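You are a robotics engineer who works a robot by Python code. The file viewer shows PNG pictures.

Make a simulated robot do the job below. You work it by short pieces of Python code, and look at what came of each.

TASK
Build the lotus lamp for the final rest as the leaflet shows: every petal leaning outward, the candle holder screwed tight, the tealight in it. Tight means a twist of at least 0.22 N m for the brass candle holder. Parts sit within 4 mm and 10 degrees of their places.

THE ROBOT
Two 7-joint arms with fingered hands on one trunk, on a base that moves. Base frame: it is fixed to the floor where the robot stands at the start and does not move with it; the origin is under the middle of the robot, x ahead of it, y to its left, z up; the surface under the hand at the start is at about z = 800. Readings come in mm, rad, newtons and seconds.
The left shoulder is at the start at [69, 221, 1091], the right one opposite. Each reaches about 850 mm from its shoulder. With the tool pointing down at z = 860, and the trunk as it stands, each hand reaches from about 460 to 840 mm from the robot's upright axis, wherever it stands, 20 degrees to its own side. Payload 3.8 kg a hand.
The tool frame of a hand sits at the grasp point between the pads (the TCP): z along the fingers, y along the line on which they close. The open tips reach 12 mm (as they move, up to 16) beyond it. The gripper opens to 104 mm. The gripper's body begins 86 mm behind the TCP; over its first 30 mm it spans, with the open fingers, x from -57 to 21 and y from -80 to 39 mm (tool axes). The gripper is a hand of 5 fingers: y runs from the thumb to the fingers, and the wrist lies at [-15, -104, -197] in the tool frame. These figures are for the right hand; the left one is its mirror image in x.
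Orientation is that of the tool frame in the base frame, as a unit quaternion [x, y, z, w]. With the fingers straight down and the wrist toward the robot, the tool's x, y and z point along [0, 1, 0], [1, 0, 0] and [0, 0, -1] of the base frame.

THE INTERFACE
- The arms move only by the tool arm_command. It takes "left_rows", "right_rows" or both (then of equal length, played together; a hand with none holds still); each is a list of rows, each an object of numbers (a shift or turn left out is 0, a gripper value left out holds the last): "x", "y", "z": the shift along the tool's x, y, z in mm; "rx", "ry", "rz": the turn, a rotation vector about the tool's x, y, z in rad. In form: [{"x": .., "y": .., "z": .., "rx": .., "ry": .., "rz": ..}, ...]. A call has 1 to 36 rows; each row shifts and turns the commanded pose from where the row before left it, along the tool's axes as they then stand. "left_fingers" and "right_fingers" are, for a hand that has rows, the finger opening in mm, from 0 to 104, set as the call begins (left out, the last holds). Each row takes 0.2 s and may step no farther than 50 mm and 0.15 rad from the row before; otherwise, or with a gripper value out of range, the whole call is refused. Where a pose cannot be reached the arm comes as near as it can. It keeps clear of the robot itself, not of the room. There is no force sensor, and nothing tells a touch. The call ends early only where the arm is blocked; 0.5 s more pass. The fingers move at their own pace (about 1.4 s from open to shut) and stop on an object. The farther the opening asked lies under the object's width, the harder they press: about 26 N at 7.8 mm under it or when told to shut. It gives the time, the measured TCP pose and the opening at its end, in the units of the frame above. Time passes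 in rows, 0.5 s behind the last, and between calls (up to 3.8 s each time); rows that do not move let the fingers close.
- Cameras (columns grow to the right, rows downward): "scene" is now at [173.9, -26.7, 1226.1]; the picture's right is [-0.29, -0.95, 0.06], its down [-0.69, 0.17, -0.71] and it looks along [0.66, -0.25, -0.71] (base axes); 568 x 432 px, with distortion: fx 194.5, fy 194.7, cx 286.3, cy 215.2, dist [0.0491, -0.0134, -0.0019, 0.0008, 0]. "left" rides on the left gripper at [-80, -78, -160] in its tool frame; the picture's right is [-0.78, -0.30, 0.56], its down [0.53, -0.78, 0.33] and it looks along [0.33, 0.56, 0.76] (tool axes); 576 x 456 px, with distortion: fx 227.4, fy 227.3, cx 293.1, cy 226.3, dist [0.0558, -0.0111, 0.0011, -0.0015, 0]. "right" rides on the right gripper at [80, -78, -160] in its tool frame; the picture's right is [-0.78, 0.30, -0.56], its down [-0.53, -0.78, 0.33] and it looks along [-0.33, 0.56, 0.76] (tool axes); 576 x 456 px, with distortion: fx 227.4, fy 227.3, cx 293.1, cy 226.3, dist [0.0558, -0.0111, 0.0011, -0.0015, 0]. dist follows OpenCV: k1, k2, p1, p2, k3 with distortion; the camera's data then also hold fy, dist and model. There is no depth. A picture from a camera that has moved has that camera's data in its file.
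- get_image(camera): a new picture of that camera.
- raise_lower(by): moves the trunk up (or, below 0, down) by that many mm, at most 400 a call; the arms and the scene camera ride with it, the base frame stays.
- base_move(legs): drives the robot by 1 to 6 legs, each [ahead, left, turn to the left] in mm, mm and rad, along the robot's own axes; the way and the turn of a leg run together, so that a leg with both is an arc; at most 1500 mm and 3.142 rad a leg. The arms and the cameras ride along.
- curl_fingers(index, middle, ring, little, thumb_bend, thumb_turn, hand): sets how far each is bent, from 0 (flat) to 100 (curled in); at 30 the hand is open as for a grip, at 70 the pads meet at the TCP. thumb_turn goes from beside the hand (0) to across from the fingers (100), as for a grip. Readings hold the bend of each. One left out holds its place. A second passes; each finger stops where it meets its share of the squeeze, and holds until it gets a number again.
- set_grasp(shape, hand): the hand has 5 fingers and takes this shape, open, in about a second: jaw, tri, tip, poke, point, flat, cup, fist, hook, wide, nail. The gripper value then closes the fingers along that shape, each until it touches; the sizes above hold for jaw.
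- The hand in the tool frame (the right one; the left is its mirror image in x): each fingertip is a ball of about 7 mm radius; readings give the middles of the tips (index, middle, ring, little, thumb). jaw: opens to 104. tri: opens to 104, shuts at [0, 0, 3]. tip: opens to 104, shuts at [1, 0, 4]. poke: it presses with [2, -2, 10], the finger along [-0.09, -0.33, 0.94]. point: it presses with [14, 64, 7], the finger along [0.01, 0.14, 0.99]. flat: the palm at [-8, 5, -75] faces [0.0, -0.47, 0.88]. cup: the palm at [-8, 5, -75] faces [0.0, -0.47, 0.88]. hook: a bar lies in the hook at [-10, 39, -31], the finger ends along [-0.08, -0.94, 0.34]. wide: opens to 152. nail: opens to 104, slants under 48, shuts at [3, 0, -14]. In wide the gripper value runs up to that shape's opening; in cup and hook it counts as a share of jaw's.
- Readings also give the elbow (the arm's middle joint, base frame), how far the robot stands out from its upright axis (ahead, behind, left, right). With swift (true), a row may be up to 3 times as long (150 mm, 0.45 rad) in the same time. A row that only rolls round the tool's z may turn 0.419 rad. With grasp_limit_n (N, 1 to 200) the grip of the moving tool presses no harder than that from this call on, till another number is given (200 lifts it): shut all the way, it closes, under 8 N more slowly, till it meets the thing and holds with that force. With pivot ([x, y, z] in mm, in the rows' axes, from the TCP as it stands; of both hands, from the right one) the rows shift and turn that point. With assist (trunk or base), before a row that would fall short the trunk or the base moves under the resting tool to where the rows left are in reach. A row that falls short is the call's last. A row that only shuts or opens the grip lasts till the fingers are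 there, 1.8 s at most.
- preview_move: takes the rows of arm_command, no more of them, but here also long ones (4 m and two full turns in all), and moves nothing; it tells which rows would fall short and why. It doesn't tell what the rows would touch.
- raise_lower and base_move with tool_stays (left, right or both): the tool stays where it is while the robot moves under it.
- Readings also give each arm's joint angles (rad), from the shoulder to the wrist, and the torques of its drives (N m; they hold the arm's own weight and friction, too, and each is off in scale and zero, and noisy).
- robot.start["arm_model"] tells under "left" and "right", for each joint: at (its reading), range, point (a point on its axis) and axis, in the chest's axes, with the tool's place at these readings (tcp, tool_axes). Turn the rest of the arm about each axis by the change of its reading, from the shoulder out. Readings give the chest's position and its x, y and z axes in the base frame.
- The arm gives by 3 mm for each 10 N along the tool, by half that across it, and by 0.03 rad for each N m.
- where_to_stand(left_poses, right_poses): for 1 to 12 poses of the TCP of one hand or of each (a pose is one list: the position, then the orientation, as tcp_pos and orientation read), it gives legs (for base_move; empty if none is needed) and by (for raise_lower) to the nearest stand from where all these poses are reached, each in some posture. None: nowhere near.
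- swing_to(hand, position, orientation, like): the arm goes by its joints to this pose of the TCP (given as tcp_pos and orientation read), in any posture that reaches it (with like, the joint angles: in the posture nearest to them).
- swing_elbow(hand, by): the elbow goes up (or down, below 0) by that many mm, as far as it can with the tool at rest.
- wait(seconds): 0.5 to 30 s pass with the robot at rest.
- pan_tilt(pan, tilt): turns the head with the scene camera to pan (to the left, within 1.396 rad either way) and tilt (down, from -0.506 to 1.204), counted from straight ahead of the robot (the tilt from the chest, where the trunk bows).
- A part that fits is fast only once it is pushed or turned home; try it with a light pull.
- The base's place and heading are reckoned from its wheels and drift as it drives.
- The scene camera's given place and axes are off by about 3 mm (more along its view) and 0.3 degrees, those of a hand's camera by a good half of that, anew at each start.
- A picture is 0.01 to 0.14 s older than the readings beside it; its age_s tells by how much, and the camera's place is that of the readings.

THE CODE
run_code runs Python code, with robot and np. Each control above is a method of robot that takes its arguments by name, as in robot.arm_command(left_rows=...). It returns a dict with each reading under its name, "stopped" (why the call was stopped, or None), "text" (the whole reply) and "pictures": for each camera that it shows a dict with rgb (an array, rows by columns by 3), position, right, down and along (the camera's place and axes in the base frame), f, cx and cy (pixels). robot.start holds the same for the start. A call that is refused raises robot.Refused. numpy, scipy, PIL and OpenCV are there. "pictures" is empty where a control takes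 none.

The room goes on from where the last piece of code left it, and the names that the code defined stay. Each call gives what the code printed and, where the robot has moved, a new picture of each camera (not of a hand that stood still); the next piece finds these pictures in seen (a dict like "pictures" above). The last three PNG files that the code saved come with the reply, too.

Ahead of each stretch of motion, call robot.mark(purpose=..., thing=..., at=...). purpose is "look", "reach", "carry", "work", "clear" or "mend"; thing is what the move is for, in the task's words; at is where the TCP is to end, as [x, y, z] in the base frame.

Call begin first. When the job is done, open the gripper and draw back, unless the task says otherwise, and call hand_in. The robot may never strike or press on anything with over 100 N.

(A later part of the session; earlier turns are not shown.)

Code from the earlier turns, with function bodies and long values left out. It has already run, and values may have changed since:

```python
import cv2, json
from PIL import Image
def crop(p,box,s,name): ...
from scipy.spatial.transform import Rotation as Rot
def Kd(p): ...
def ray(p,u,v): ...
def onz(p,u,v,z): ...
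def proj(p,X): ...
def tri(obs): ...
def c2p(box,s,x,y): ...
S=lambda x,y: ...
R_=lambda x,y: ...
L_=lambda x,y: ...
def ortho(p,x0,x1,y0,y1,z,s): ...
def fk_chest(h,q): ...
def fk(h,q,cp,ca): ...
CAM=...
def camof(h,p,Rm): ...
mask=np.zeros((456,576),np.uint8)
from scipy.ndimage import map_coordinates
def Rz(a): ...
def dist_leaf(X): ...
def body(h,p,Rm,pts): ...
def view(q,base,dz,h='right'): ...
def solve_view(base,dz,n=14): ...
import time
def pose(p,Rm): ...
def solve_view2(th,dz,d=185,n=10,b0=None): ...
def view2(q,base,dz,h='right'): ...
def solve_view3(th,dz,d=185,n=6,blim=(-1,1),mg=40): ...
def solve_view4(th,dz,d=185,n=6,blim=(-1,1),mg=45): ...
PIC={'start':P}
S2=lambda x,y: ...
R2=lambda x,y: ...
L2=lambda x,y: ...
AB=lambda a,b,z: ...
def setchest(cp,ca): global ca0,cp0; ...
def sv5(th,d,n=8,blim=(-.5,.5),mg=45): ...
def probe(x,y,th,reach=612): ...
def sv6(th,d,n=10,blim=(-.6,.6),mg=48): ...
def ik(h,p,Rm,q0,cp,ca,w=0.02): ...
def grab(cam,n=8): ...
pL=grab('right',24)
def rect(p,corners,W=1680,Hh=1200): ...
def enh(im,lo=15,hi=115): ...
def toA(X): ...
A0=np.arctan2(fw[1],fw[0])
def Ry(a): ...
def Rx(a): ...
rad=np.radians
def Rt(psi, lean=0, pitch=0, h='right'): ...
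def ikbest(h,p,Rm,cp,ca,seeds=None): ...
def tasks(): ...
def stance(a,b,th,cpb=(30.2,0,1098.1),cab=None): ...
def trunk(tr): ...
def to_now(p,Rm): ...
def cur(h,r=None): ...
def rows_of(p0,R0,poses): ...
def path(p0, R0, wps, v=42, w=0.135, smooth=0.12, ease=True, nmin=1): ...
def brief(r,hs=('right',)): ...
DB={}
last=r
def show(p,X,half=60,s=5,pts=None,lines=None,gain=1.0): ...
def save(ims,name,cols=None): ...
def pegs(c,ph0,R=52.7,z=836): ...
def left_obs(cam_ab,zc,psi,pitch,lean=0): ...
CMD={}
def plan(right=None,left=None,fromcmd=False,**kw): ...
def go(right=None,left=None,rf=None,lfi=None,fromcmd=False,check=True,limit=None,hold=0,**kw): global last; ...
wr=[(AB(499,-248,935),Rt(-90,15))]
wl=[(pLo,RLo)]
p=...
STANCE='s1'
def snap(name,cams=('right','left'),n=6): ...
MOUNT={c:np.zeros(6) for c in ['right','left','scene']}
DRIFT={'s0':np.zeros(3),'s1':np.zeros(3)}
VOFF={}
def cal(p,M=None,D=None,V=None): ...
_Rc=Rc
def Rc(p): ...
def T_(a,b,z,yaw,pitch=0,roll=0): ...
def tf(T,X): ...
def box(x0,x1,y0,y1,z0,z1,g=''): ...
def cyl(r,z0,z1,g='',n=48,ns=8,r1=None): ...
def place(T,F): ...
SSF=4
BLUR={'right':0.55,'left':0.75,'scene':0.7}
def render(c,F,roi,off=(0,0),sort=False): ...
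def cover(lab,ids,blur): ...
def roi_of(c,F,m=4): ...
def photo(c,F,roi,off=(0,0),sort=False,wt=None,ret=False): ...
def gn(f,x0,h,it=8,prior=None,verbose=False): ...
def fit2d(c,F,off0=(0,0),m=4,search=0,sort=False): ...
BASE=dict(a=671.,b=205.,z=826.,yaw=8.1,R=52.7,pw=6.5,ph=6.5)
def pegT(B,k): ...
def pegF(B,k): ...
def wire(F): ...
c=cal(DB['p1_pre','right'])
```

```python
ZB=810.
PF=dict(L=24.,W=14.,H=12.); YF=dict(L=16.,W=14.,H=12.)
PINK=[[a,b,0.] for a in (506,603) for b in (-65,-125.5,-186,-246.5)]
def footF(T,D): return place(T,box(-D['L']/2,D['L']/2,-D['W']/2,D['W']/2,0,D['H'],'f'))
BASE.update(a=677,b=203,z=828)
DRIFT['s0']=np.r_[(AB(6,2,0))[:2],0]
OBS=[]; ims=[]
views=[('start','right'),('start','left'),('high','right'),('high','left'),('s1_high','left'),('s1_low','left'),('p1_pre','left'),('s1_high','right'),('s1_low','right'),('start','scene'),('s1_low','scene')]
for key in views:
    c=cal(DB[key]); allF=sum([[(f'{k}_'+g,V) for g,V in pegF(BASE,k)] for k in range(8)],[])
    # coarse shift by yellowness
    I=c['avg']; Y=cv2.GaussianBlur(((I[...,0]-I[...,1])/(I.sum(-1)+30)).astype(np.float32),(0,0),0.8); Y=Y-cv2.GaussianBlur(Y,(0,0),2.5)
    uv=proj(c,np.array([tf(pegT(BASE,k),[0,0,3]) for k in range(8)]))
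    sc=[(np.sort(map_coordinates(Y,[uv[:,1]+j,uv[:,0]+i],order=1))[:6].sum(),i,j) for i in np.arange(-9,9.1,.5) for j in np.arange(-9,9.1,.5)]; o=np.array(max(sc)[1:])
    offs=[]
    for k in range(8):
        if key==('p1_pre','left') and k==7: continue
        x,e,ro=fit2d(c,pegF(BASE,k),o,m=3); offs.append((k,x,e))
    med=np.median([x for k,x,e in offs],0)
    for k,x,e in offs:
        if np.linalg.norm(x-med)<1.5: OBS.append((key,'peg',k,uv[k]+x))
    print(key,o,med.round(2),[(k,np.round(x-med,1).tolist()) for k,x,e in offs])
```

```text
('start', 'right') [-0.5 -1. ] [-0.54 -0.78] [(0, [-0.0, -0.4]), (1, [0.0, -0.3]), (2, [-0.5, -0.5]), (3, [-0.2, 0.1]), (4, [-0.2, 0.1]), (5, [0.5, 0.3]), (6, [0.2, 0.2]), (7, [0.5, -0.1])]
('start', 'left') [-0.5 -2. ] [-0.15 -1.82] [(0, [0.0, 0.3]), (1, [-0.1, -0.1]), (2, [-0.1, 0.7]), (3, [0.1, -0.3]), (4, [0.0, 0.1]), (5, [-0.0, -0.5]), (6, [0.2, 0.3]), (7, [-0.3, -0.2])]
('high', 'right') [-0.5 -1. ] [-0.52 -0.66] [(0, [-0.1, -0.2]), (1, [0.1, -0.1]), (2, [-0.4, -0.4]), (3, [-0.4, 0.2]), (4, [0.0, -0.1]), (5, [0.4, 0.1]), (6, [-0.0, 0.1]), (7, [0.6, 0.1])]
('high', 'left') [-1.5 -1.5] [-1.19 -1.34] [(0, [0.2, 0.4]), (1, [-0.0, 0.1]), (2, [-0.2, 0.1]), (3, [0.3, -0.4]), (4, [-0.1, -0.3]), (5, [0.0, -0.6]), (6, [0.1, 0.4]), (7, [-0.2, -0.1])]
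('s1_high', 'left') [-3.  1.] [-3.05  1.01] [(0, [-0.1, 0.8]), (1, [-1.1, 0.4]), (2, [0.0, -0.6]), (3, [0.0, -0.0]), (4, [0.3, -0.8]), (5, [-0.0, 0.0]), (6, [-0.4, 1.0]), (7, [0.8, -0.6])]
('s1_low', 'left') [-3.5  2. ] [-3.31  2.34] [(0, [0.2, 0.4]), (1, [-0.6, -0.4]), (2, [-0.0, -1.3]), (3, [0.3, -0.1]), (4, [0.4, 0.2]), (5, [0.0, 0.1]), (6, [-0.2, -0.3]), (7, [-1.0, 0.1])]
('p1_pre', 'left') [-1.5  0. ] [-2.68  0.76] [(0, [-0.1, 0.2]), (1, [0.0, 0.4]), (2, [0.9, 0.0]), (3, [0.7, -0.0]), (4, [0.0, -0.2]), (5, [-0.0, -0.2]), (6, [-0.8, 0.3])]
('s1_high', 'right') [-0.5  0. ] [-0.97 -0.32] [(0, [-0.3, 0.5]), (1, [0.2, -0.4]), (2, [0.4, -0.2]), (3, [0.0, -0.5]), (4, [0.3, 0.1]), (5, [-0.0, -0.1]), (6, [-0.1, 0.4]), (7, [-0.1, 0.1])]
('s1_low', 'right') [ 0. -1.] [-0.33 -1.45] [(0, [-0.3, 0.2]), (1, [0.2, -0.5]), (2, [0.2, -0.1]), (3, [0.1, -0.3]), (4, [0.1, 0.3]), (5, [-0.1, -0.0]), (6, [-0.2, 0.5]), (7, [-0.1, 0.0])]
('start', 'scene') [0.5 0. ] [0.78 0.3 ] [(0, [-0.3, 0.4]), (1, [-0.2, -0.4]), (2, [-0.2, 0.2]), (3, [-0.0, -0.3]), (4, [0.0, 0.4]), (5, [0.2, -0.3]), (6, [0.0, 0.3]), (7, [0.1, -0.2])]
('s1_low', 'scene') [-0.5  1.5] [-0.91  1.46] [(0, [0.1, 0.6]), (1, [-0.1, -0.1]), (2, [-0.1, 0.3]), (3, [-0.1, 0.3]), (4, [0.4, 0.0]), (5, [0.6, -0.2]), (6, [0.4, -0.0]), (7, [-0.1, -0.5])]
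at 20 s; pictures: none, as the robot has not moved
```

```python
from scipy.spatial import ConvexHull
from scipy.interpolate import PchipInterpolator, CubicSpline
def bverts(x0,x1,y0,y1,z0,z1): return np.array([[x,y,z] for x in(x0,x1) for y in(y0,y1) for z in(z0,z1)],float)
def cverts(r,z0,z1,n=40,r1=None):
    t=np.linspace(0,2*np.pi,n,endpoint=False); c=np.c_[np.cos(t),np.sin(t)]
    return np.vstack([np.c_[r*c,np.full(n,z0)],np.c_[(r1 or r)*c,np.full(n,z1)]])
SB=np.linspace(0,1,21); _bc={}
def blade(Q,k):
    key=(k,)+tuple(Q[k+n] for n in ['L','x0','z0','Lb','al0','al1','t','w0','w1','w2','w3','w4','w5','w6','cup'])
    if key in _bc: return _bc[key]
    if len(_bc)>300: _bc.clear()
    al=rad(Q[k+'al0']+(Q[k+'al1']-Q[k+'al0'])*SB); am=(al[1:]+al[:-1])/2; ds=Q[k+'Lb']/20
    x=Q[k+'L']/2+Q[k+'x0']+np.r_[0,np.cumsum(np.cos(am))*ds]; z=Q[k+'z0']+np.r_[0,np.cumsum(np.sin(am))*ds]
    w=np.abs(CubicSpline(np.linspace(0,1,7),[Q[k+'w%d'%i] for i in range(7)])(SB)); V=[]
    for s in (-1,1):
        o=s*Q[k+'t']/2+Q[k+'cup']*(w/25)**2; X=x-np.sin(al)*o; Z=z+np.cos(al)*o
        V.append(np.vstack([np.c_[X,w,Z],np.c_[X,-w,Z][::-1]]))
    _bc[key]=np.vstack(V); return _bc[key]
def QT(Q,n):
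    if n+'.T' in Q: return Q[n+'.T'](Q)
    return T_(Q[n+'.a'],Q[n+'.b'],Q.get(n+'.z',Q['zb']),Q[n+'.yaw'],Q.get(n+'.pitch',0),Q.get(n+'.roll',0))
def petal_parts(Q,n,T):
    k=n[0]+'.'
    return {n+'f':(tf(T,bverts(-Q[k+'L']/2,Q[k+'L']/2,-Q[k+'W']/2,Q[k+'W']/2,0,Q[k+'H'])),'brass'),n+'b':(tf(T,blade(Q,k)),'pink' if n[0]=='P' else 'yellow')}
def ring_pegs(T,R,w,z0,z1,pre,ph0=0): return {pre+str(k):(tf(T,bverts(R-w/2,R+w/2,-w/2,w/2,z0,z1)@Rz(rad(ph0+45*k)).T),'brass') for k in range(8)}
def obj_parts(Q,n,c=None):
    if n[0] in 'PY':
        if n+'.hx' in Q:
            p,Rm=c['rtcp']; T=(p+Rm@[Q[n+'.hx'],Q[n+'.hy'],Q[n+'.hz']],Rm@Rot.from_rotvec(rad([Q[n+'.rx'],Q[n+'.ry'],Q[n+'.rz']])).as_matrix()@HR0[n])
        else: T=QT(Q,n)
        return petal_parts(Q,n,T)
    T=QT(Q,n)
    if n=='B':
        D={'Bd':(tf(T,cverts(Q['B.r'],0,Q['B.h'],64)),'green')}; D.update(ring_pegs(T,Q['B.R'],Q['B.pw'],Q['B.h'],Q['B.h']+Q['B.ph'],'Bp'))
        w=Q['B.sw']/2; D['Bs']=(tf(T,bverts(-w,w,-w,w,Q['B.h'],Q['B.h']+Q['B.sh'])@Rz(rad(Q['B.syaw'])).T),'brass')
        D['Bt']=(tf(T,cverts(Q['B.tr'],Q['B.h']+Q['B.sh'],Q['B.h']+Q['B.sh']+Q['B.th'],12)),'brass'); return D
    if n=='D':
        D={'Dd':(tf(T,cverts(Q['D.r'],0,Q['D.h'],64)),'brass')}; return D
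    return {n:(tf(T,cverts(Q[n+'.r'],0,Q[n+'.h'],40)),'brass' if n!='T' else 'white')}
def feat(I,kind):
    R_,G_,B_=I[...,0],I[...,1],I[...,2]; s=R_+G_+B_+15
    if kind=='pink': return (R_+B_-2*G_)/s/0.33
    if kind=='green': return (2*G_-R_-B_)/s/0.25
    if kind=='white': return s/400
    return (R_+G_-2*B_+0.7*np.minimum(R_-G_,0)*3)/s/0.45
def rays(c,uv):
    K,d=Kd(c); x=cv2.undistortPointsIter(uv.reshape(-1,1,2).astype(float),K,d,None,None,(3,20,1e-7))[:,0]
    r=np.c_[x,np.ones(len(x))]@Rc(c).T; return r/np.linalg.norm(r,axis=1)[:,None]
def hit(o,D,eq):
    nd=D@eq[:,:3].T; t=-(eq[:,:3]@o+eq[:,3])/np.where(np.abs(nd)<1e-9,1e-9,nd)
    tin=np.where(nd<0,t,-1e9).max(1); tout=np.where(nd>0,t,1e9).min(1); return np.where((tin<tout)&(tin>0),tin,np.inf)
HMASK={'right':cv2.dilate(mask,np.ones((5,5),np.uint8)),'left':cv2.dilate(mask[:,::-1].copy(),np.ones((21,21),np.uint8)),'scene':np.zeros((432,568),np.uint8)}
m2=np.zeros_like(mask); cv2.fillPoly(m2,[np.array([[318,200],[350,180],[385,185],[500,284],[576,280],[576,456],[436,456],[436,380],[380,315],[325,338],[298,322],[300,250]])],1)
_sp=Rot.random(30,random_state=1).apply([0,0,1.]); _sp=np.vstack([_sp,np.eye(3),-np.eye(3)])
def finger_hulls(c):
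    out=[]
    L=c.get('last')
    if not L: return out
    for h in ('right','left'):
        p,Rm=cur(h,L); tp=np.array(L[h+'_fingertips'])
        for i in range(5):
            if i in(1,2,3) and tp[i,2]<-30: 
                V=np.vstack([tp[i]+10*_sp,tp[i]+[0,28,18]+11*_sp,tp[i]+[0,45,-10]+11*_sp])
            else:
                tgt=np.array([0,-38,-45.]) if i==4 else np.array([tp[i,0],30,-40.]); tgt[1]+=0.45*tp[i,1]
                V=np.vstack([tp[i]+7.8*_sp,tgt+13*_sp])
            out.append(ConvexHull(p+V@Rm.T).equations)
    return out
def measure(Q,key,objs,occl=(),rng_=2.5,step=2.0):
    c=calQ(Q,DB[key]); D={}
    for n in list(objs)+list(occl):
        for pn,v in obj_parts(Q,n,c).items(): D[pn]=(n,)+v
    EQ={pn:ConvexHull(v[1]).equations for pn,v in D.items()}; FH=finger_hulls(c); o=c['position']; out=[]; Hh,W=c['avg'].shape[:2]
    hm=m2 if (c['cam']=='right' and 'last' in c) else HMASK[c['cam']]
    for pn,(n,V,kind) in D.items():
        if n not in objs: continue
        uv=proj(c,V)
        if uv.min()<-2000: continue
        try: hv=ConvexHull(uv).vertices
        except Exception: continue
        S_=[]; cen=uv[hv].mean(0); N2=len(V)//2
        for i,j in zip(hv,np.roll(hv,-1)):
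            if len(V)>8 and min((i-j)%N2,(j-i)%N2)>2: continue
            d=uv[j]-uv[i]; l=np.linalg.norm(d)
            if l<(2.0 if len(V)==8 else 0.6): continue
            nr=np.array([d[1],-d[0]])/l; nr*=np.sign(nr@(uv[i]-cen)); m=max(1,int((l-(1.5 if len(V)==8 else 0))/step+.5))
            e=min(0.75/l,.3) if len(V)==8 else 0
            for t in e+(1-2*e)*(np.arange(m)+.5)/m: S_.append((i,j,t,*nr,min(1,l/m/step)))
        if not S_: continue
        S_=np.array(S_); i=S_[:,0].astype(int); j=S_[:,1].astype(int); lam=S_[:,2:3]; nr=S_[:,3:5]
        X=V[i]*(1-lam)+V[j]*lam; u=proj(c,X); dist=np.linalg.norm(X-o,axis=1)
        ok=(u[:,0]>4)&(u[:,0]<W-5)&(u[:,1]>4)&(u[:,1]<Hh-5)
        if not ok.any(): continue
        ui=np.clip(u.round().astype(int),0,[W-1,Hh-1]); ok&=hm[ui[:,1],ui[:,0]]==0
        for sg in (-1.5,1.5):
            Dr=rays(c,np.clip(u+sg*nr,-50,700))
            for qn_,eq in EQ.items():
                if qn_==pn: continue
                t=hit(o,Dr,eq); same=(D[qn_][2]==kind) or ({D[qn_][2],kind}=={'brass','yellow'})
                if kind=='green' or same: ok&=~np.isfinite(t) if (sg>0 or kind=='green') else ~(t<dist-2)
                elif D[qn_][2]=='green': ok&=~(t<dist-6)
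                else: ok&=~(t<dist-1)
            for eq in FH: ok&=~(hit(o,Dr,eq)<dist+3)
        if not ok.any(): continue
        ts=np.arange(-rng_-2.5,rng_+2.51,.25); pts=u[ok,None]+ts[None,:,None]*nr[ok,None]
        I=np.stack([map_coordinates(c['avg'][...,ch],[pts[...,1],pts[...,0]],order=1,mode='nearest') for ch in range(3)],-1)
        F=feat(I,kind); g=np.zeros_like(F); g[:,4:-4]=F[:,:-8]-F[:,8:]; g2=g*(np.abs(ts)<=rng_+.01)*(1-0.25*(ts/rng_)**2); b=g2.argmax(1); ar=np.arange(len(b))
        tt=[]; ww=[]
        for a_,b_ in zip(ar,b):
            if g[a_,b_]<0.16 or b_<10 or b_>len(ts)-11: tt.append(0); ww.append(0); continue
            Ci=I[a_,b_-8:b_-5].mean(0); Co=I[a_,b_+6:b_+9].mean(0); d=Ci-Co; dd=d@d
            al=(I[a_,b_-6:b_+7]-Co)@d/dd; tt.append(ts[b_-6]-.125+np.clip(al,0,1).sum()*.25); ww.append(min(1,g[a_,b_]/0.4)*min(1,np.sqrt(dd)/30))
        tt=np.array(tt); ww=np.array(ww)*np.sqrt(S_[ok,5]); k2=ww>0
        if k2.any(): out.append(dict(key=key,obj=n,part=pn,i=i[ok][k2],j=j[ok][k2],lam=lam[ok][k2],n=nr[ok][k2],t=(u[ok]+tt[:,None]*nr[ok])[k2],w=ww[k2]))
    return out
def calQ(Q,p):
    cam=p['cam']; m=np.array([Q[f'm.{cam}.{i}'] for i in range(6)]); v=np.array([Q.get(f"v.{p['name']}.{cam}.{i}",0) for i in range(6)])
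    d=np.array([Q.get(f"d.{p['stance']}.{i}",0) for i in range(3)])
    if '_R' not in p: p['_R']=_Rc(p)
    R0=p['_R']; m=m+v; pos=np.array(p['position'])+R0@m[:3]; R1=R0@Rot.from_rotvec(m[3:]/1000).as_matrix()
    Z=Rz(d[2]/1000); o=AB(600,0,0); pos=Z@(pos-o)+o+[d[0],d[1],0]; R1=Z@R1
    q=dict(p); q.update(position=pos,right=R1[:,0],down=R1[:,1],along=R1[:,2],R=R1)
    if 'last' in p: q['rtcp']=cur('right',p['last'])
    return q
def resid(Q,M,only=None):
    cs={}; os_={}; R=[]
    for k,m in enumerate(M):
        if only is not None and not only[k]: R.append(None); continue
        c=cs.get(m['key']) or cs.setdefault(m['key'],calQ(Q,DB[m['key']]))
        ok=(m['obj'],m['key'] if m['obj']+'.hx' in Q else 0)
        if ok not in os_: os_[ok]=obj_parts(Q,m['obj'],c)
        V=os_[ok][m['part']][0]; u=proj(c,V[m['i']]*(1-m['lam'])+V[m['j']]*m['lam']); R.append(((u-m['t'])*m['n']).sum(1))
    return R
def depends(pn,m):
    s=pn.split('.')
    if s[0]=='m': return m['key'][1]==s[1]
    if s[0]=='v': return m['key']==(s[1],s[2])
    if s[0]=='d': return DB[m['key']]['stance']==s[1]
    if s[0]=='zb': return True
    return m['obj']==s[0] or (len(s[0])==1 and m['obj'][0]==s[0]) or (m['obj']+'.T' in Q)
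def solve(Q,M,free,it=3,sig=0.45,prior0=None):
    names=list(free); sd_=np.array([free[n] for n in names]); x0=np.array([(prior0 or {}).get(n,0 if n[0] in'mv' else Q[n]) for n in names])
    for n in names: Q.setdefault(n,0.)
    w0=np.concatenate([m['w'] for m in M]); off=np.r_[0,np.cumsum([len(m['w']) for m in M])]; J=None
    for k in range(it):
        R=resid(Q,M); r=np.concatenate(R)
        if J is None:
            J=np.zeros((len(r),len(names)))
            for a,n in enumerate(names):
                only=[depends(n,m) for m in M]; Q2=dict(Q); Q2[n]+=0.02; R2=resid(Q2,M,only)
                for b,z in enumerate(R2):
                    if z is not None: J[off[b]:off[b+1],a]=(z-R[b])/0.02
        x=np.array([Q[n] for n in names]); s=max(sig,1.2*np.median(np.abs(r))); w=w0**2/(1+(r/s)**2)/(2*sig)**2
        Hs=J.T@(J*w[:,None])+np.diag(1/sd_**2); d=-np.linalg.solve(Hs,J.T@(w*r)+(x-x0)/sd_**2)
        for n,v in zip(names,x+d): Q[n]=float(v)
    r=np.concatenate(resid(Q,M)); return np.median(np.abs(r)),dict(zip(names,np.sqrt(np.diag(np.linalg.inv(Hs)))))
def overlay(Q,key,objs,X,half=60,s=5,M=None,gain=1.2):
    c=calQ(Q,DB[key]); L=[]
    for n in objs:
        for pn,(V,kind) in obj_parts(Q,n,c).items():
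            uv=proj(c,V)
            if uv.min()>-2000: hv=ConvexHull(uv).vertices; L.append(V[np.r_[hv,hv[0]]])
    im=show(c,X,half,s,lines=L,gain=gain)
    cc=proj(c,np.array(X,float)) if len(X)==3 else np.array(X,float); o=np.round(cc-half)
    for m in (M or []):
        if m['key']==key:
            for t in m['t']: cv2.circle(im,tuple(int(v) for v in ((t-o+.5)*s).round()),1,(255,0,0),-1)
    return im
Q={'zb':810.,'B.a':677,'B.b':204,'B.yaw':8.1,'B.r':84,'B.h':17,'B.R':52.7,'B.pw':6.5,'B.ph':6.5,'B.sw':11,'B.sh':35,'B.syaw':0,'B.tr':3,'B.th':7,
   'P.L':24,'P.W':14,'P.H':12,'P.x0':0,'P.z0':7,'P.Lb':75,'P.al0':25,'P.al1':45,'P.t':3,'P.cup':0,
   'Y.L':16,'Y.W':14,'Y.H':12,'Y.x0':0,'Y.z0':8,'Y.Lb':75,'Y.al0':50,'Y.al1':70,'Y.t':2.5,'Y.cup':0,'D.a':528,'D.b':31,'D.yaw':0,'D.r':47,'D.h':3}
for i,w in enumerate([7,17,24,26,22,13,1]): Q['P.w%d'%i]=w
for i,w in enumerate([7,15,20,20,16,9,1]): Q['Y.w%d'%i]=w
for c in MOUNT:
    for i in range(6): Q[f'm.{c}.{i}']=0.
Q.update({'d.s0.0':6.3,'d.s0.1':0,'d.s0.2':0})
for i,(a,b,y) in enumerate(PINK): Q.update({f'P{i}.a':a,f'P{i}.b':b,f'P{i}.yaw':0.})
for i in range(8): Q.update({f'Y{i}.a':703,f'Y{i}.b':70-46.3*i,f'Y{i}.yaw':0.})
PN=[f'P{i}' for i in range(8)]; YN=[f'Y{i}' for i in range(8)]; HR0={}
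save([overlay(Q,('p1_pre','right'),PN,(120,290),120,3),overlay(Q,('start','right'),PN+YN+['B','D'],(200,190),140,3),overlay(Q,('p1_pre','left'),YN+['B'],(465,100),105,4),overlay(Q,('s1_high','right'),PN+YN+['B'],(200,360),100,4)],'a.png',2)
```

```text
at 20 s; pictures: a.png
```

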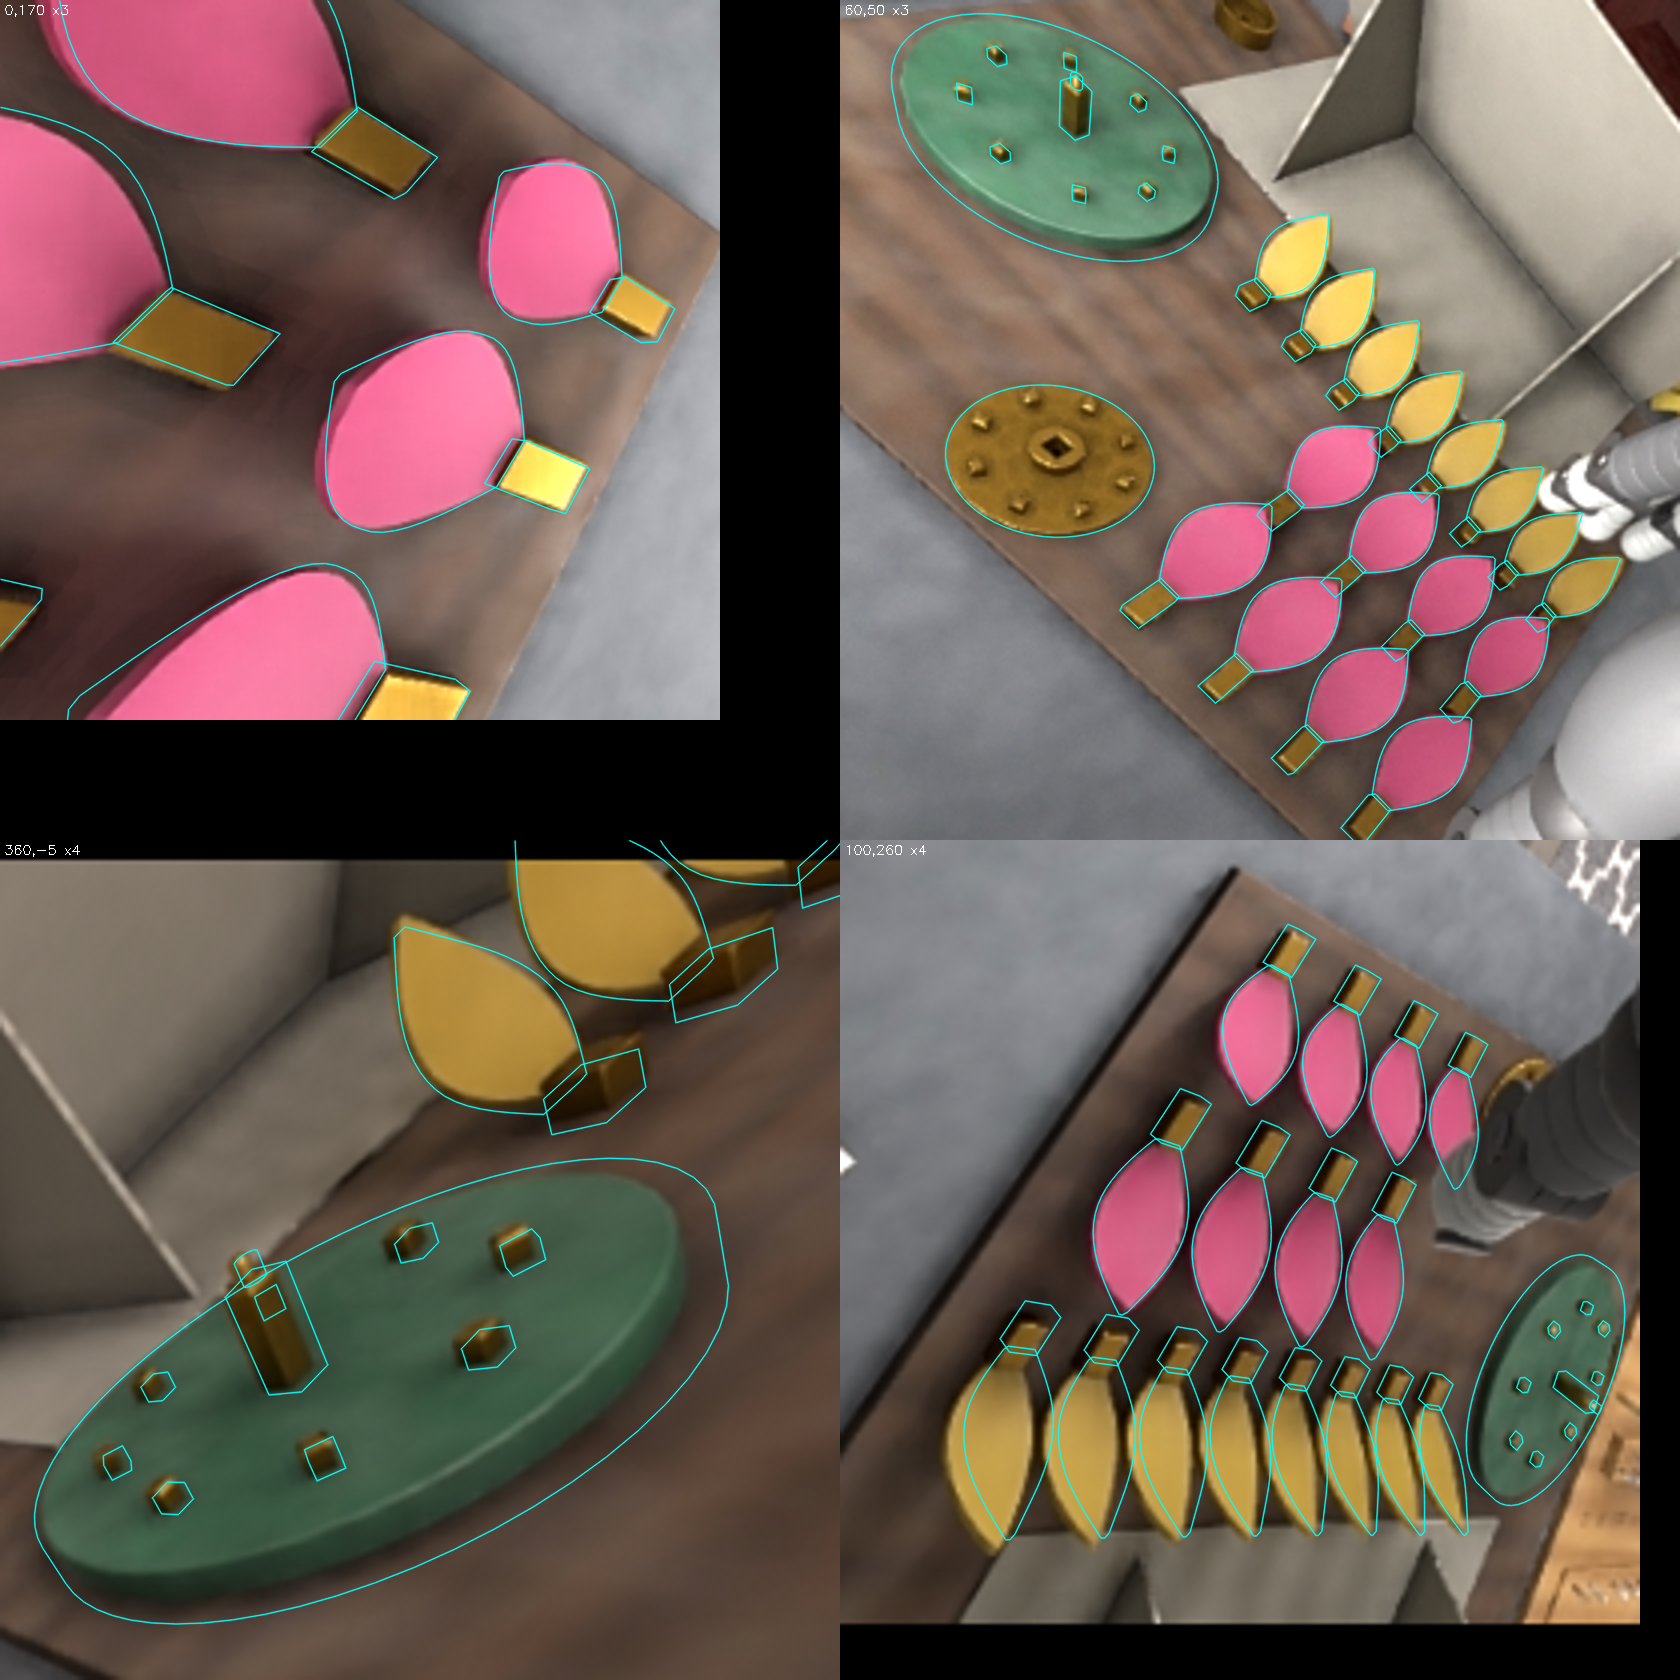

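```python
Q.update({'B.r':79,'B.h':15,'zb':812.,'B.sw':10,'P.H':11,'Y.H':11})
for i in range(8): Q[f'Y{i}.b']=70-46.8*i
views=[('start','right'),('start','left'),('high','right'),('high','left'),('s1_high','left'),('s1_low','left'),('p1_pre','left'),('p1_pre','right'),('s1_high','right'),('s1_low','right'),('start','scene'),('s1_low','scene')]
def freeset(views,objs,shape=True):
    F={'zb':5,'d.s0.0':10,'d.s0.1':10,'d.s0.2':20}
    for c,(a,b) in dict(right=(1.2,2.),left=(1.2,2.),scene=(2.5,3.5)).items():
        for i in range(6): F[f'm.{c}.{i}']=a if i<3 else b
    for n,c in views:
        for i in range(6): F[f'v.{n}.{c}.{i}']=0.35 if i<3 else 1.0
    for n in objs:
        F[n+'.a']=10;F[n+'.b']=10
        if n!='D': F[n+'.yaw']=5
    if shape:
        for k in 'PY':
            for n,s in dict(L=2,W=2,H=2,z0=3,Lb=8,al0=10,al1=10,t=1,cup=2,**{'w%d'%i:3 for i in range(7)}).items(): F[k+'.'+n]=s
        F.update({'B.r':4,'B.h':3,'B.R':2,'B.pw':1,'B.ph':1,'B.sw':1,'B.sh':4,'B.syaw':10,'B.th':2,'B.tr':.5,'D.r':2,'D.h':1})
    return F
ALL=PN+YN+['B','D']; t0=time.time()
for rg in (4.5,3,2.5,2):
    M=sum([measure(Q,k,ALL,rng_=rg if k[1]!='scene' else min(rg,2.5),step=3) for k in views],[]); e,SD=solve(Q,M,freeset(views,ALL)); print(rg,len(M),sum(len(m['w']) for m in M),e,time.time()-t0)
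def rep(pre): print({k:(round(Q[k],2),round(float(SD[k]),2)) for k in SD if k.startswith(pre)})
for pre in ['zb','d.','m.','B.','D.','P.','Y.']: rep(pre)
print([[round(Q[n+'.'+k],1) for k in('a','b','yaw')] for n in PN+YN])
```

```text
4.5 349 6828 0.2487656226327118 3.5886409282684326
3 353 6967 0.21251146966359008 6.885047435760498
2.5 353 7124 0.20655885623668294 11.337772846221924
2 353 7097 0.1958143250204273 15.70402717590332
{'zb': (813.55, 0.76)}
{'d.s0.0': (3.37, 0.53), 'd.s0.1': (4.22, 0.54), 'd.s0.2': (8.25, 1.13)}
{'m.right.0': (1.77, 0.68), 'm.right.1': (0.35, 0.49), 'm.right.2': (1.55, 0.6), 'm.right.3': (-0.78, 0.94), 'm.right.4': (3.54, 0.99), 'm.right.5': (-0.51, 1.04), 'm.left.0': (0.92, 0.74), 'm.left.1': (1.25, 0.76), 'm.left.2': (-2.85, 0.73), 'm.left.3': (1.93, 1.22), 'm.left.4': (3.9, 1.15), 'm.left.5': (-1.89, 1.09), 'm.scene.0': (1.63, 1.22), 'm.scene.1': (-2.22, 1.44), 'm.scene.2': (0.13, 0.94), 'm.scene.3': (1.97, 2.06), 'm.scene.4': (0.43, 1.82), 'm.scene.5': (-4.56, 1.42)}
{'B.a': (674.44, 0.55), 'B.b': (203.58, 0.58), 'B.yaw': (8.86, 0.18), 'B.r': (78.9, 0.15), 'B.h': (14.81, 0.32), 'B.R': (53.13, 0.16), 'B.pw': (6.89, 0.19), 'B.ph': (7.51, 0.32), 'B.sw': (9.61, 0.23), 'B.sh': (34.39, 0.88), 'B.syaw': (-2.27, 5.37), 'B.th': (5.97, 1.06), 'B.tr': (2.78, 0.34)}
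{'D.a': (525.25, 0.46), 'D.b': (29.66, 0.48), 'D.r': (45.87, 0.17), 'D.h': (3.46, 0.64)}
{'P.L': (23.67, 0.28), 'P.W': (14.51, 0.18), 'P.H': (13.21, 0.42), 'P.z0': (9.36, 0.4), 'P.Lb': (73.05, 0.7), 'P.al0': (8.98, 2.94), 'P.al1': (62.12, 3.08), 'P.t': (2.48, 0.36), 'P.cup': (3.07, 0.96), 'P.w0': (8.44, 0.3), 'P.w1': (17.41, 0.19), 'P.w2': (23.16, 0.16), 'P.w3': (25.27, 0.13), 'P.w4': (22.84, 0.18), 'P.w5': (15.46, 0.33), 'P.w6': (1.15, 0.63)}
{'Y.L': (17.32, 0.52), 'Y.W': (15.21, 0.39), 'Y.H': (13.45, 0.46), 'Y.z0': (9.3, 0.66), 'Y.Lb': (73.4, 1.08), 'Y.al0': (41.61, 2.25), 'Y.al1': (80.04, 2.91), 'Y.t': (1.79, 0.39), 'Y.cup': (-0.77, 1.25), 'Y.w0': (9.06, 0.73), 'Y.w1': (16.95, 0.31), 'Y.w2': (20.25, 0.22), 'Y.w3': (19.59, 0.24), 'Y.w4': (15.35, 0.29), 'Y.w5': (9.27, 0.37), 'Y.w6': (1.12, 0.65)}
[[503.6, -67.0, 0.6], [504.8, -127.4, 1.1], [505.9, -187.5, 1.2], [506.9, -247.4, 1.3], [598.6, -65.3, 0.7], [599.6, -125.3, 0.9], [600.7, -185.9, 1.3], [601.7, -246.0, 1.5], [699.2, 66.4, 1.4], [699.8, 20.6, 0.9], [700.4, -25.6, 1.1], [701.7, -71.7, 1.2], [702.3, -117.8, 1.4], [703.3, -163.9, 1.7], [704.2, -209.6, 1.6], [704.9, -256.0, 1.9]]
at 20 s; pictures: none, as the robot has not moved
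```

```python
save([overlay(Q,('p1_pre','right'),PN,(140,290),100,4,M),overlay(Q,('start','right'),PN+YN+['B','D'],(200,190),133,3),overlay(Q,('p1_pre','left'),YN+['B'],(465,100),100,4,M),overlay(Q,('s1_high','right'),PN+YN+['B'],(200,360),100,4)],'a.png',2)
big=rect(pL,[(254,38),(221,417),(1,372),(17,39)],5040,3600)
g=(np.clip((big-12)/(110-12),0,1)**0.8*255).astype(np.uint8)
Image.fromarray(g[600:1450,3330:4990]).save('b.png')
```

```text
at 20 s; pictures: a.png, b.png
```

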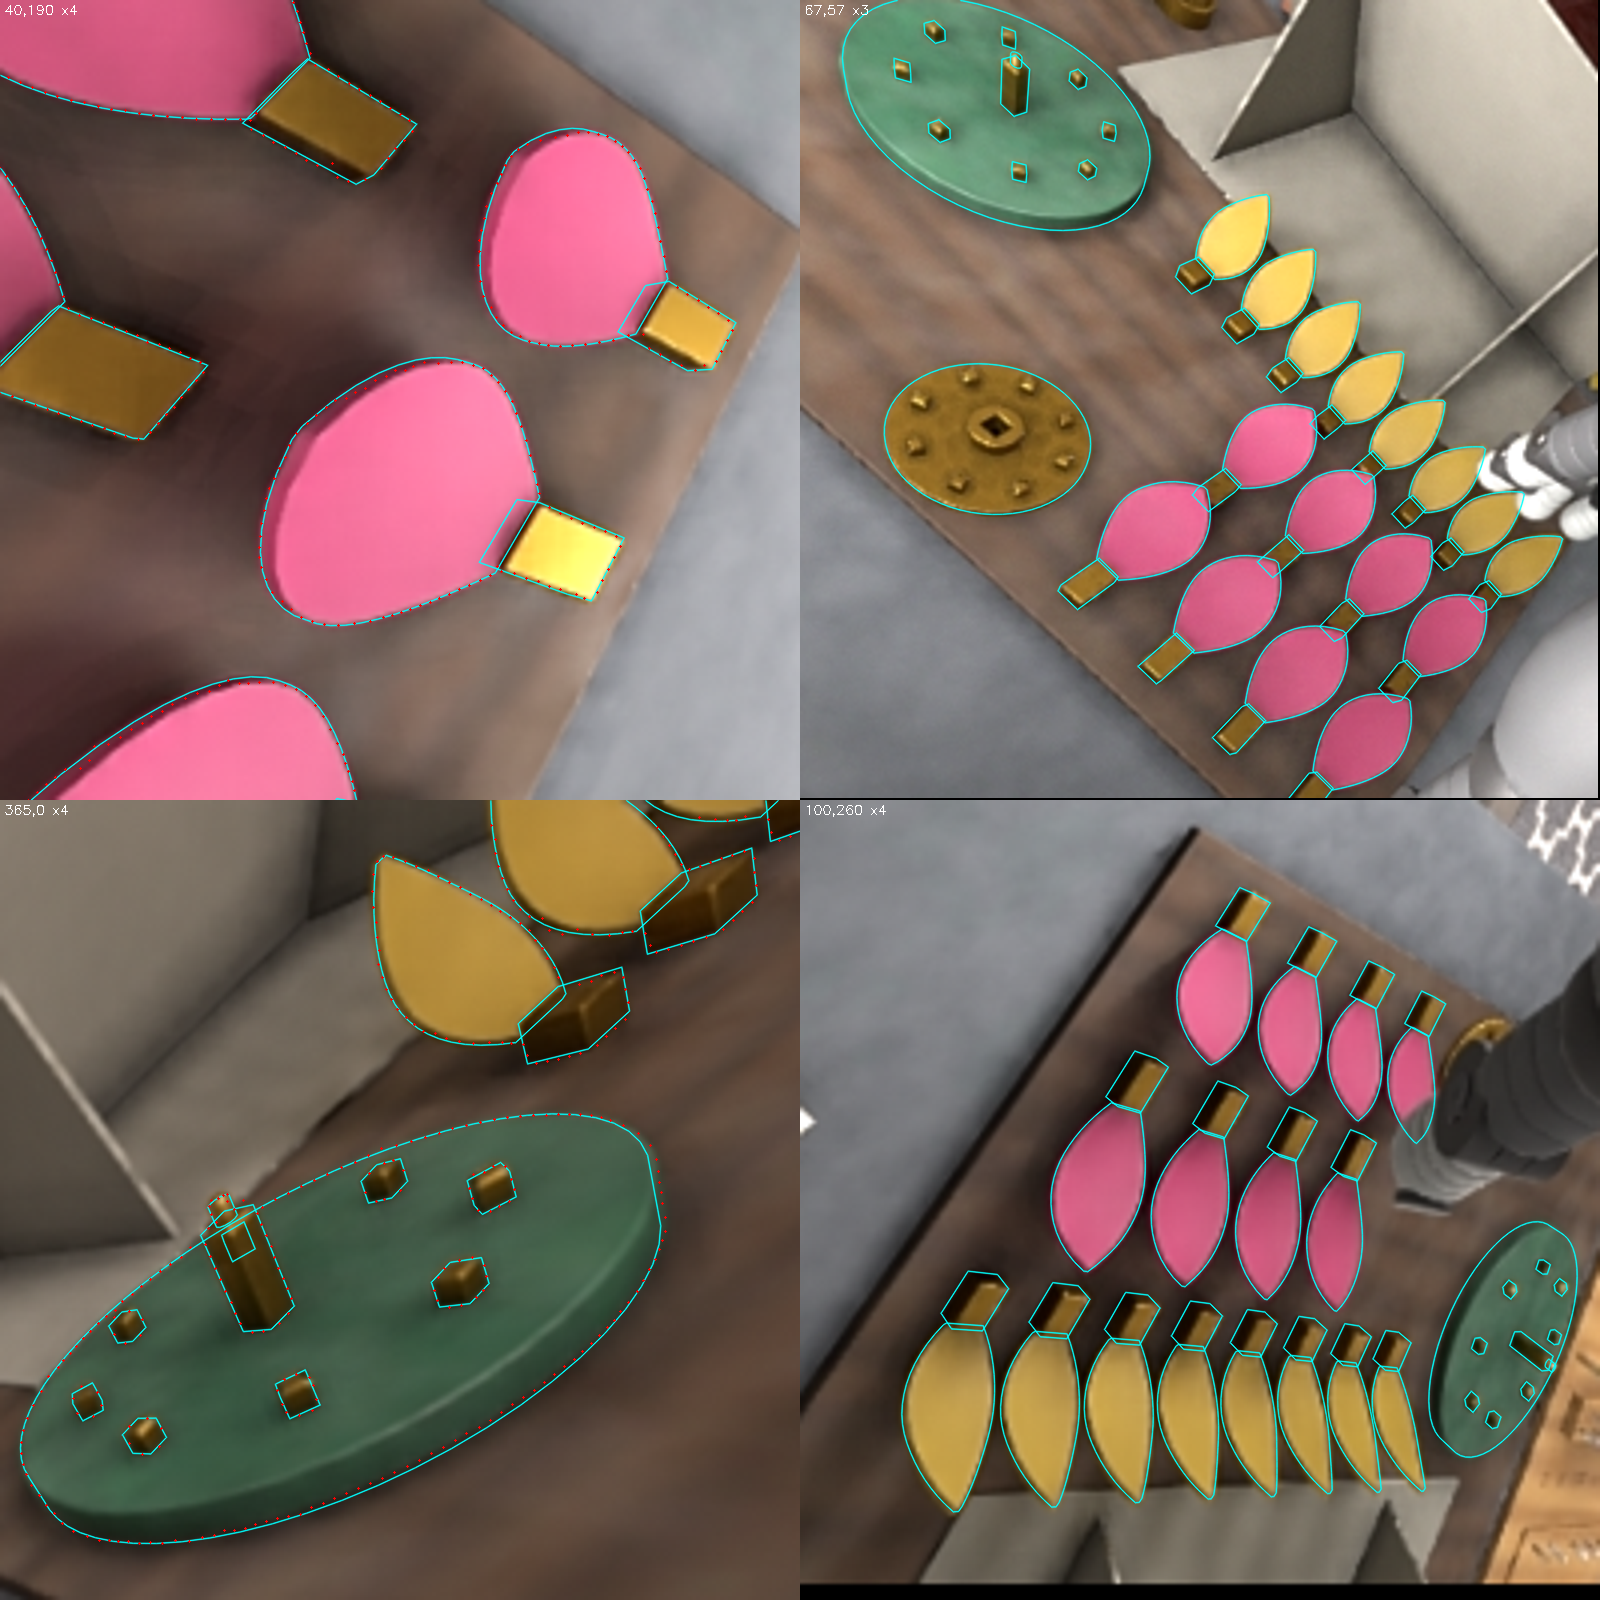

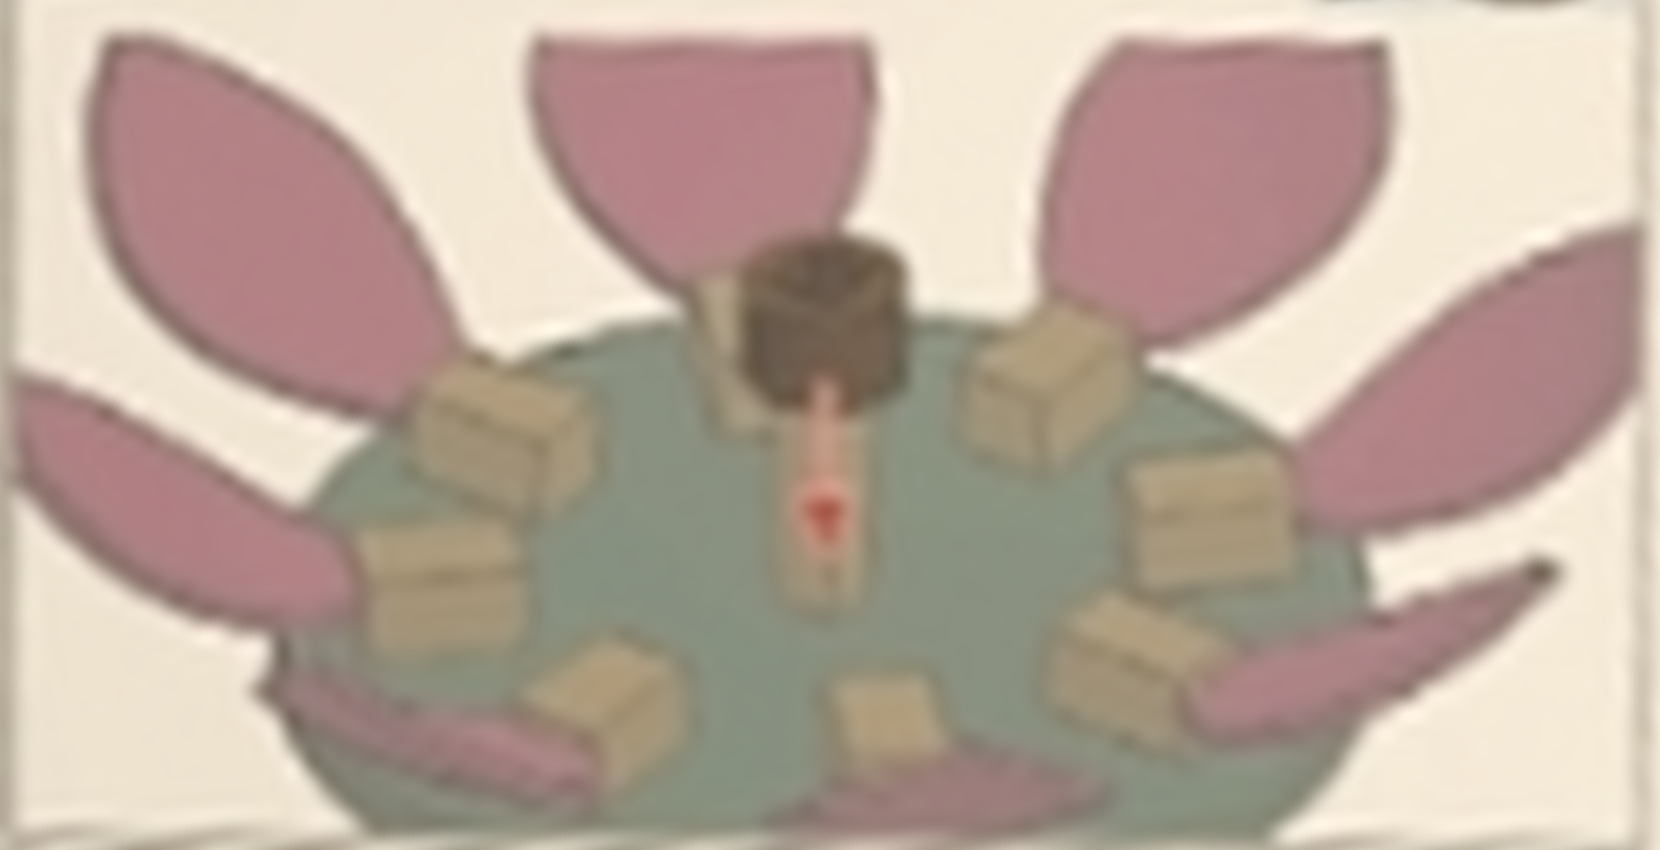

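```python
PP=np.array([0.2,0,3.5]); SOCK={'P':-3.3,'Y':0.}
def pick_pose(n,side,lean=15,hgt=8.8):
    T=QT(Q,n); Rm=Rt(Q[n+'.yaw']-90*side,lean); G=tf(T,[SOCK[n[0]],0,hgt]); return G-Rm@PP,Rm
pg_,Rg_=pick_pose('P3',1); print(toA(pg_))
go([(pg_+[0,0,30],Rg_),(pg_+[0,0,0.5],Rg_)],v=30)
snap('p1_at',('right',)); print(last['right_fingertips'])
save([overlay(Q,('p1_at','right'),['P3'],(260,260),80,6)],'a.png')
```

```text
[ 504.2942683  -247.472381    825.78062125]
t 21.8 stop None | right A[505.6, -252.1, 827.5] op 33.1 q [-0.02, 1.54, -0.58, 1.86, 1.0, -1.57, 2.31] right joints allow a turn about the tool's z of: [1.047, -6.283]
   err right [ 1.3 -4.6  1.2] [ 0.25  0.21 -0.05]
[[0.2, 24.1, 3.8], [-8.8, -4.5, -48.2], [-24.9, -7.0, -54.4], [-35.5, -7.5, -61.3], [0.1, -24.9, 2.9]]
at 22 s; pictures: scene, right, a.png
```

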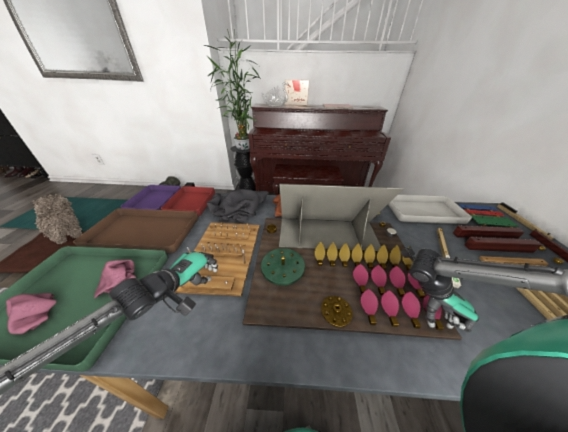

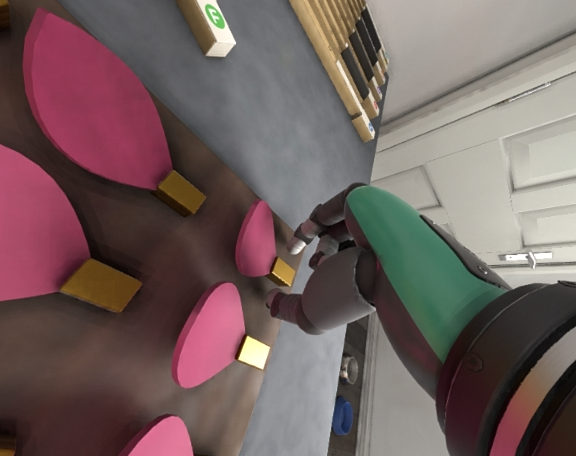

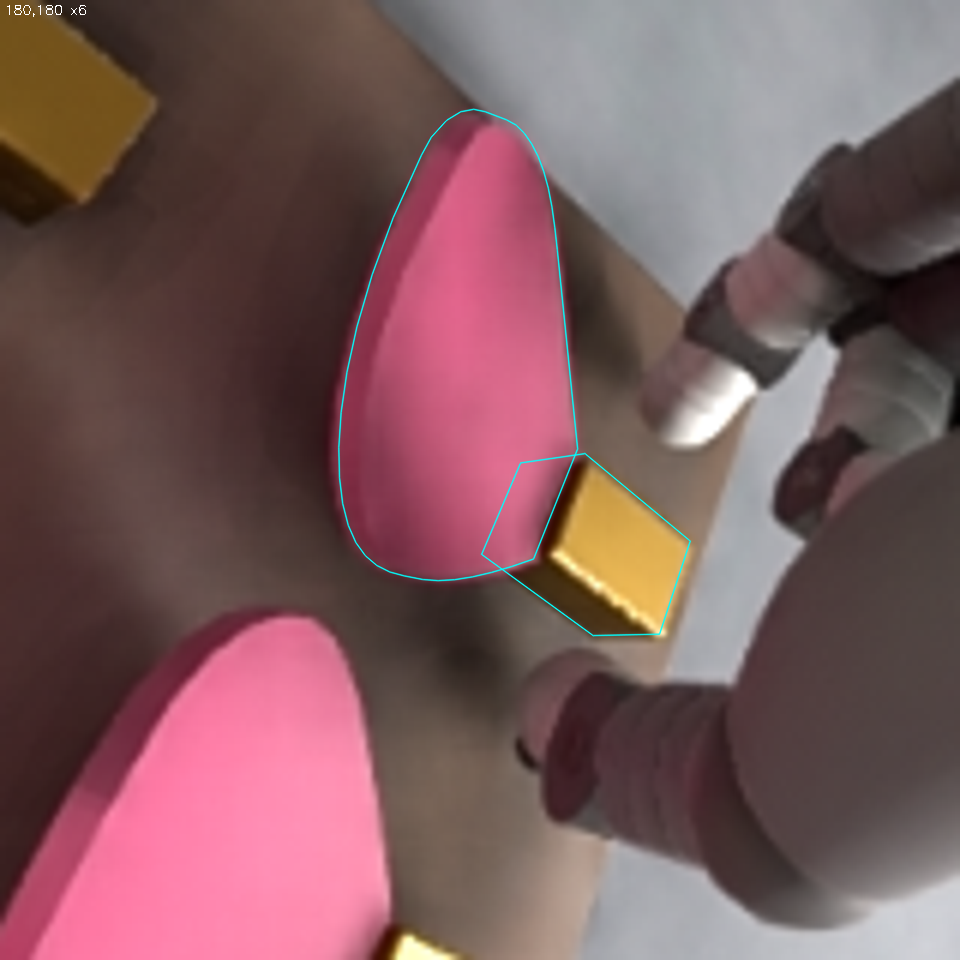

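```python
r=robot.get_image(camera='right'); print(r.keys()); print(r['text'])
for key in [('p1_pre','right'),('p1_at','right'),('s1_low','right'),('s1_high','right'),('p1_pre','left'),('s1_low','left')]:
    p=DB[key]; t,Rm=p['tcp']; print(key,(Rm.T@(p['position']-t)).round(2),np.degrees(Rot.from_matrix((Rm@CAM[key[1]][1]).T@_Rc(p)).as_rotvec()).round(2))
print(last['chest position'],last['chest axes'],last['robot x, y, heading'],last['trunk travel left (down, up)'])
```

```text
dict_keys(['stopped', 'text', 'taken', 'pictures'])
taken
('p1_pre', 'right') [  80.09  -77.78 -158.8 ] [ 0.02 -0.01 -0.03]
('p1_at', 'right') [  80.19  -79.4  -158.99] [-0.08  0.05 -0.01]
('s1_low', 'right') [  80.5   -78.48 -159.92] [ 0.09  0.07 -0.17]
('s1_high', 'right') [  78.18  -78.53 -160.74] [ 0.02 -0.05 -0.01]
('p1_pre', 'left') [ -81.32  -77.72 -159.07] [ 0.   -0.16 -0.03]
('s1_low', 'left') [ -79.85  -78.45 -158.08] [-0.02 -0.18  0.11]
[125.3, 120.2, 1244.2] [[0.9973, 0.0498, -0.0539], [-0.0498, 0.9988, 0.0], [0.0538, 0.0027, 0.9985]] [139.1, 121.0, 0.046] [-316.0, 141.0]
at 22 s; pictures: none, as the robot has not moved
```

```python
print(last['pictures'].keys())
t,Rm=cur('right')
for nm,p in [('reply',last['pictures'].get('right')),('snap',DB['p1_at','right']),('now',r['pictures']['right']),('seen',seen.get('right'))]:
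    if p is not None: print(nm,p['position'],(Rm.T@(p['position']-t)).round(2),p['along'],p.get('age_s'))
pf,Rf,_=fk('right',last['right_joint angles'],np.array(last['chest position']),last['chest axes']); print('fk',toA(pf).round(1),'read',toA(t).round(1),'cmd',toA(CMD['right'][0]).round(1))
L=DB['p1_pre','right']['last']; pf,Rf,_=fk('right',L['right_joint angles'],np.array(L['chest position']),L['chest axes']); print('fk',toA(pf).round(1),toA(cur('right',L)[0]).round(1))
print(robot.preview_move(right_rows=[{}])['text'])
print((t+np.array(last['right_fingertips'])@Rm.T).round(1))
```

```text
dict_keys([])
snap [ 538.2 -355.5  961.1] [  80.19  -79.4  -158.99] [-0.6565 -0.378  -0.6529] 0.023
now [ 538.2 -355.5  961.1] [  80.19  -79.4  -158.99] [-0.6565 -0.378  -0.6529] 0.023
seen [ 538.2 -355.5  961.1] [  80.19  -79.4  -158.99] [-0.6565 -0.378  -0.6529] 0.023
fk [ 503.7 -250.5  827.2] read [ 505.6 -252.1  827.5] cmd [ 504.3 -247.5  826.3]
Traceback (most recent call last):
  File "code41", line 7, in <module>
    L=DB['p1_pre','right']['last']; pf,Rf,_=fk('right',L['right_joint angles'],np.array(L['chest position']),L['chest axes']); print('fk',toA(pf).round(1),toA(cur('right',L)[0]).round(1))
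      ~~~~~~~~~~~~~~~~~~~~^^^^^^^^
KeyError: 'last'
at 22 s; pictures: none, as the robot has not moved
```

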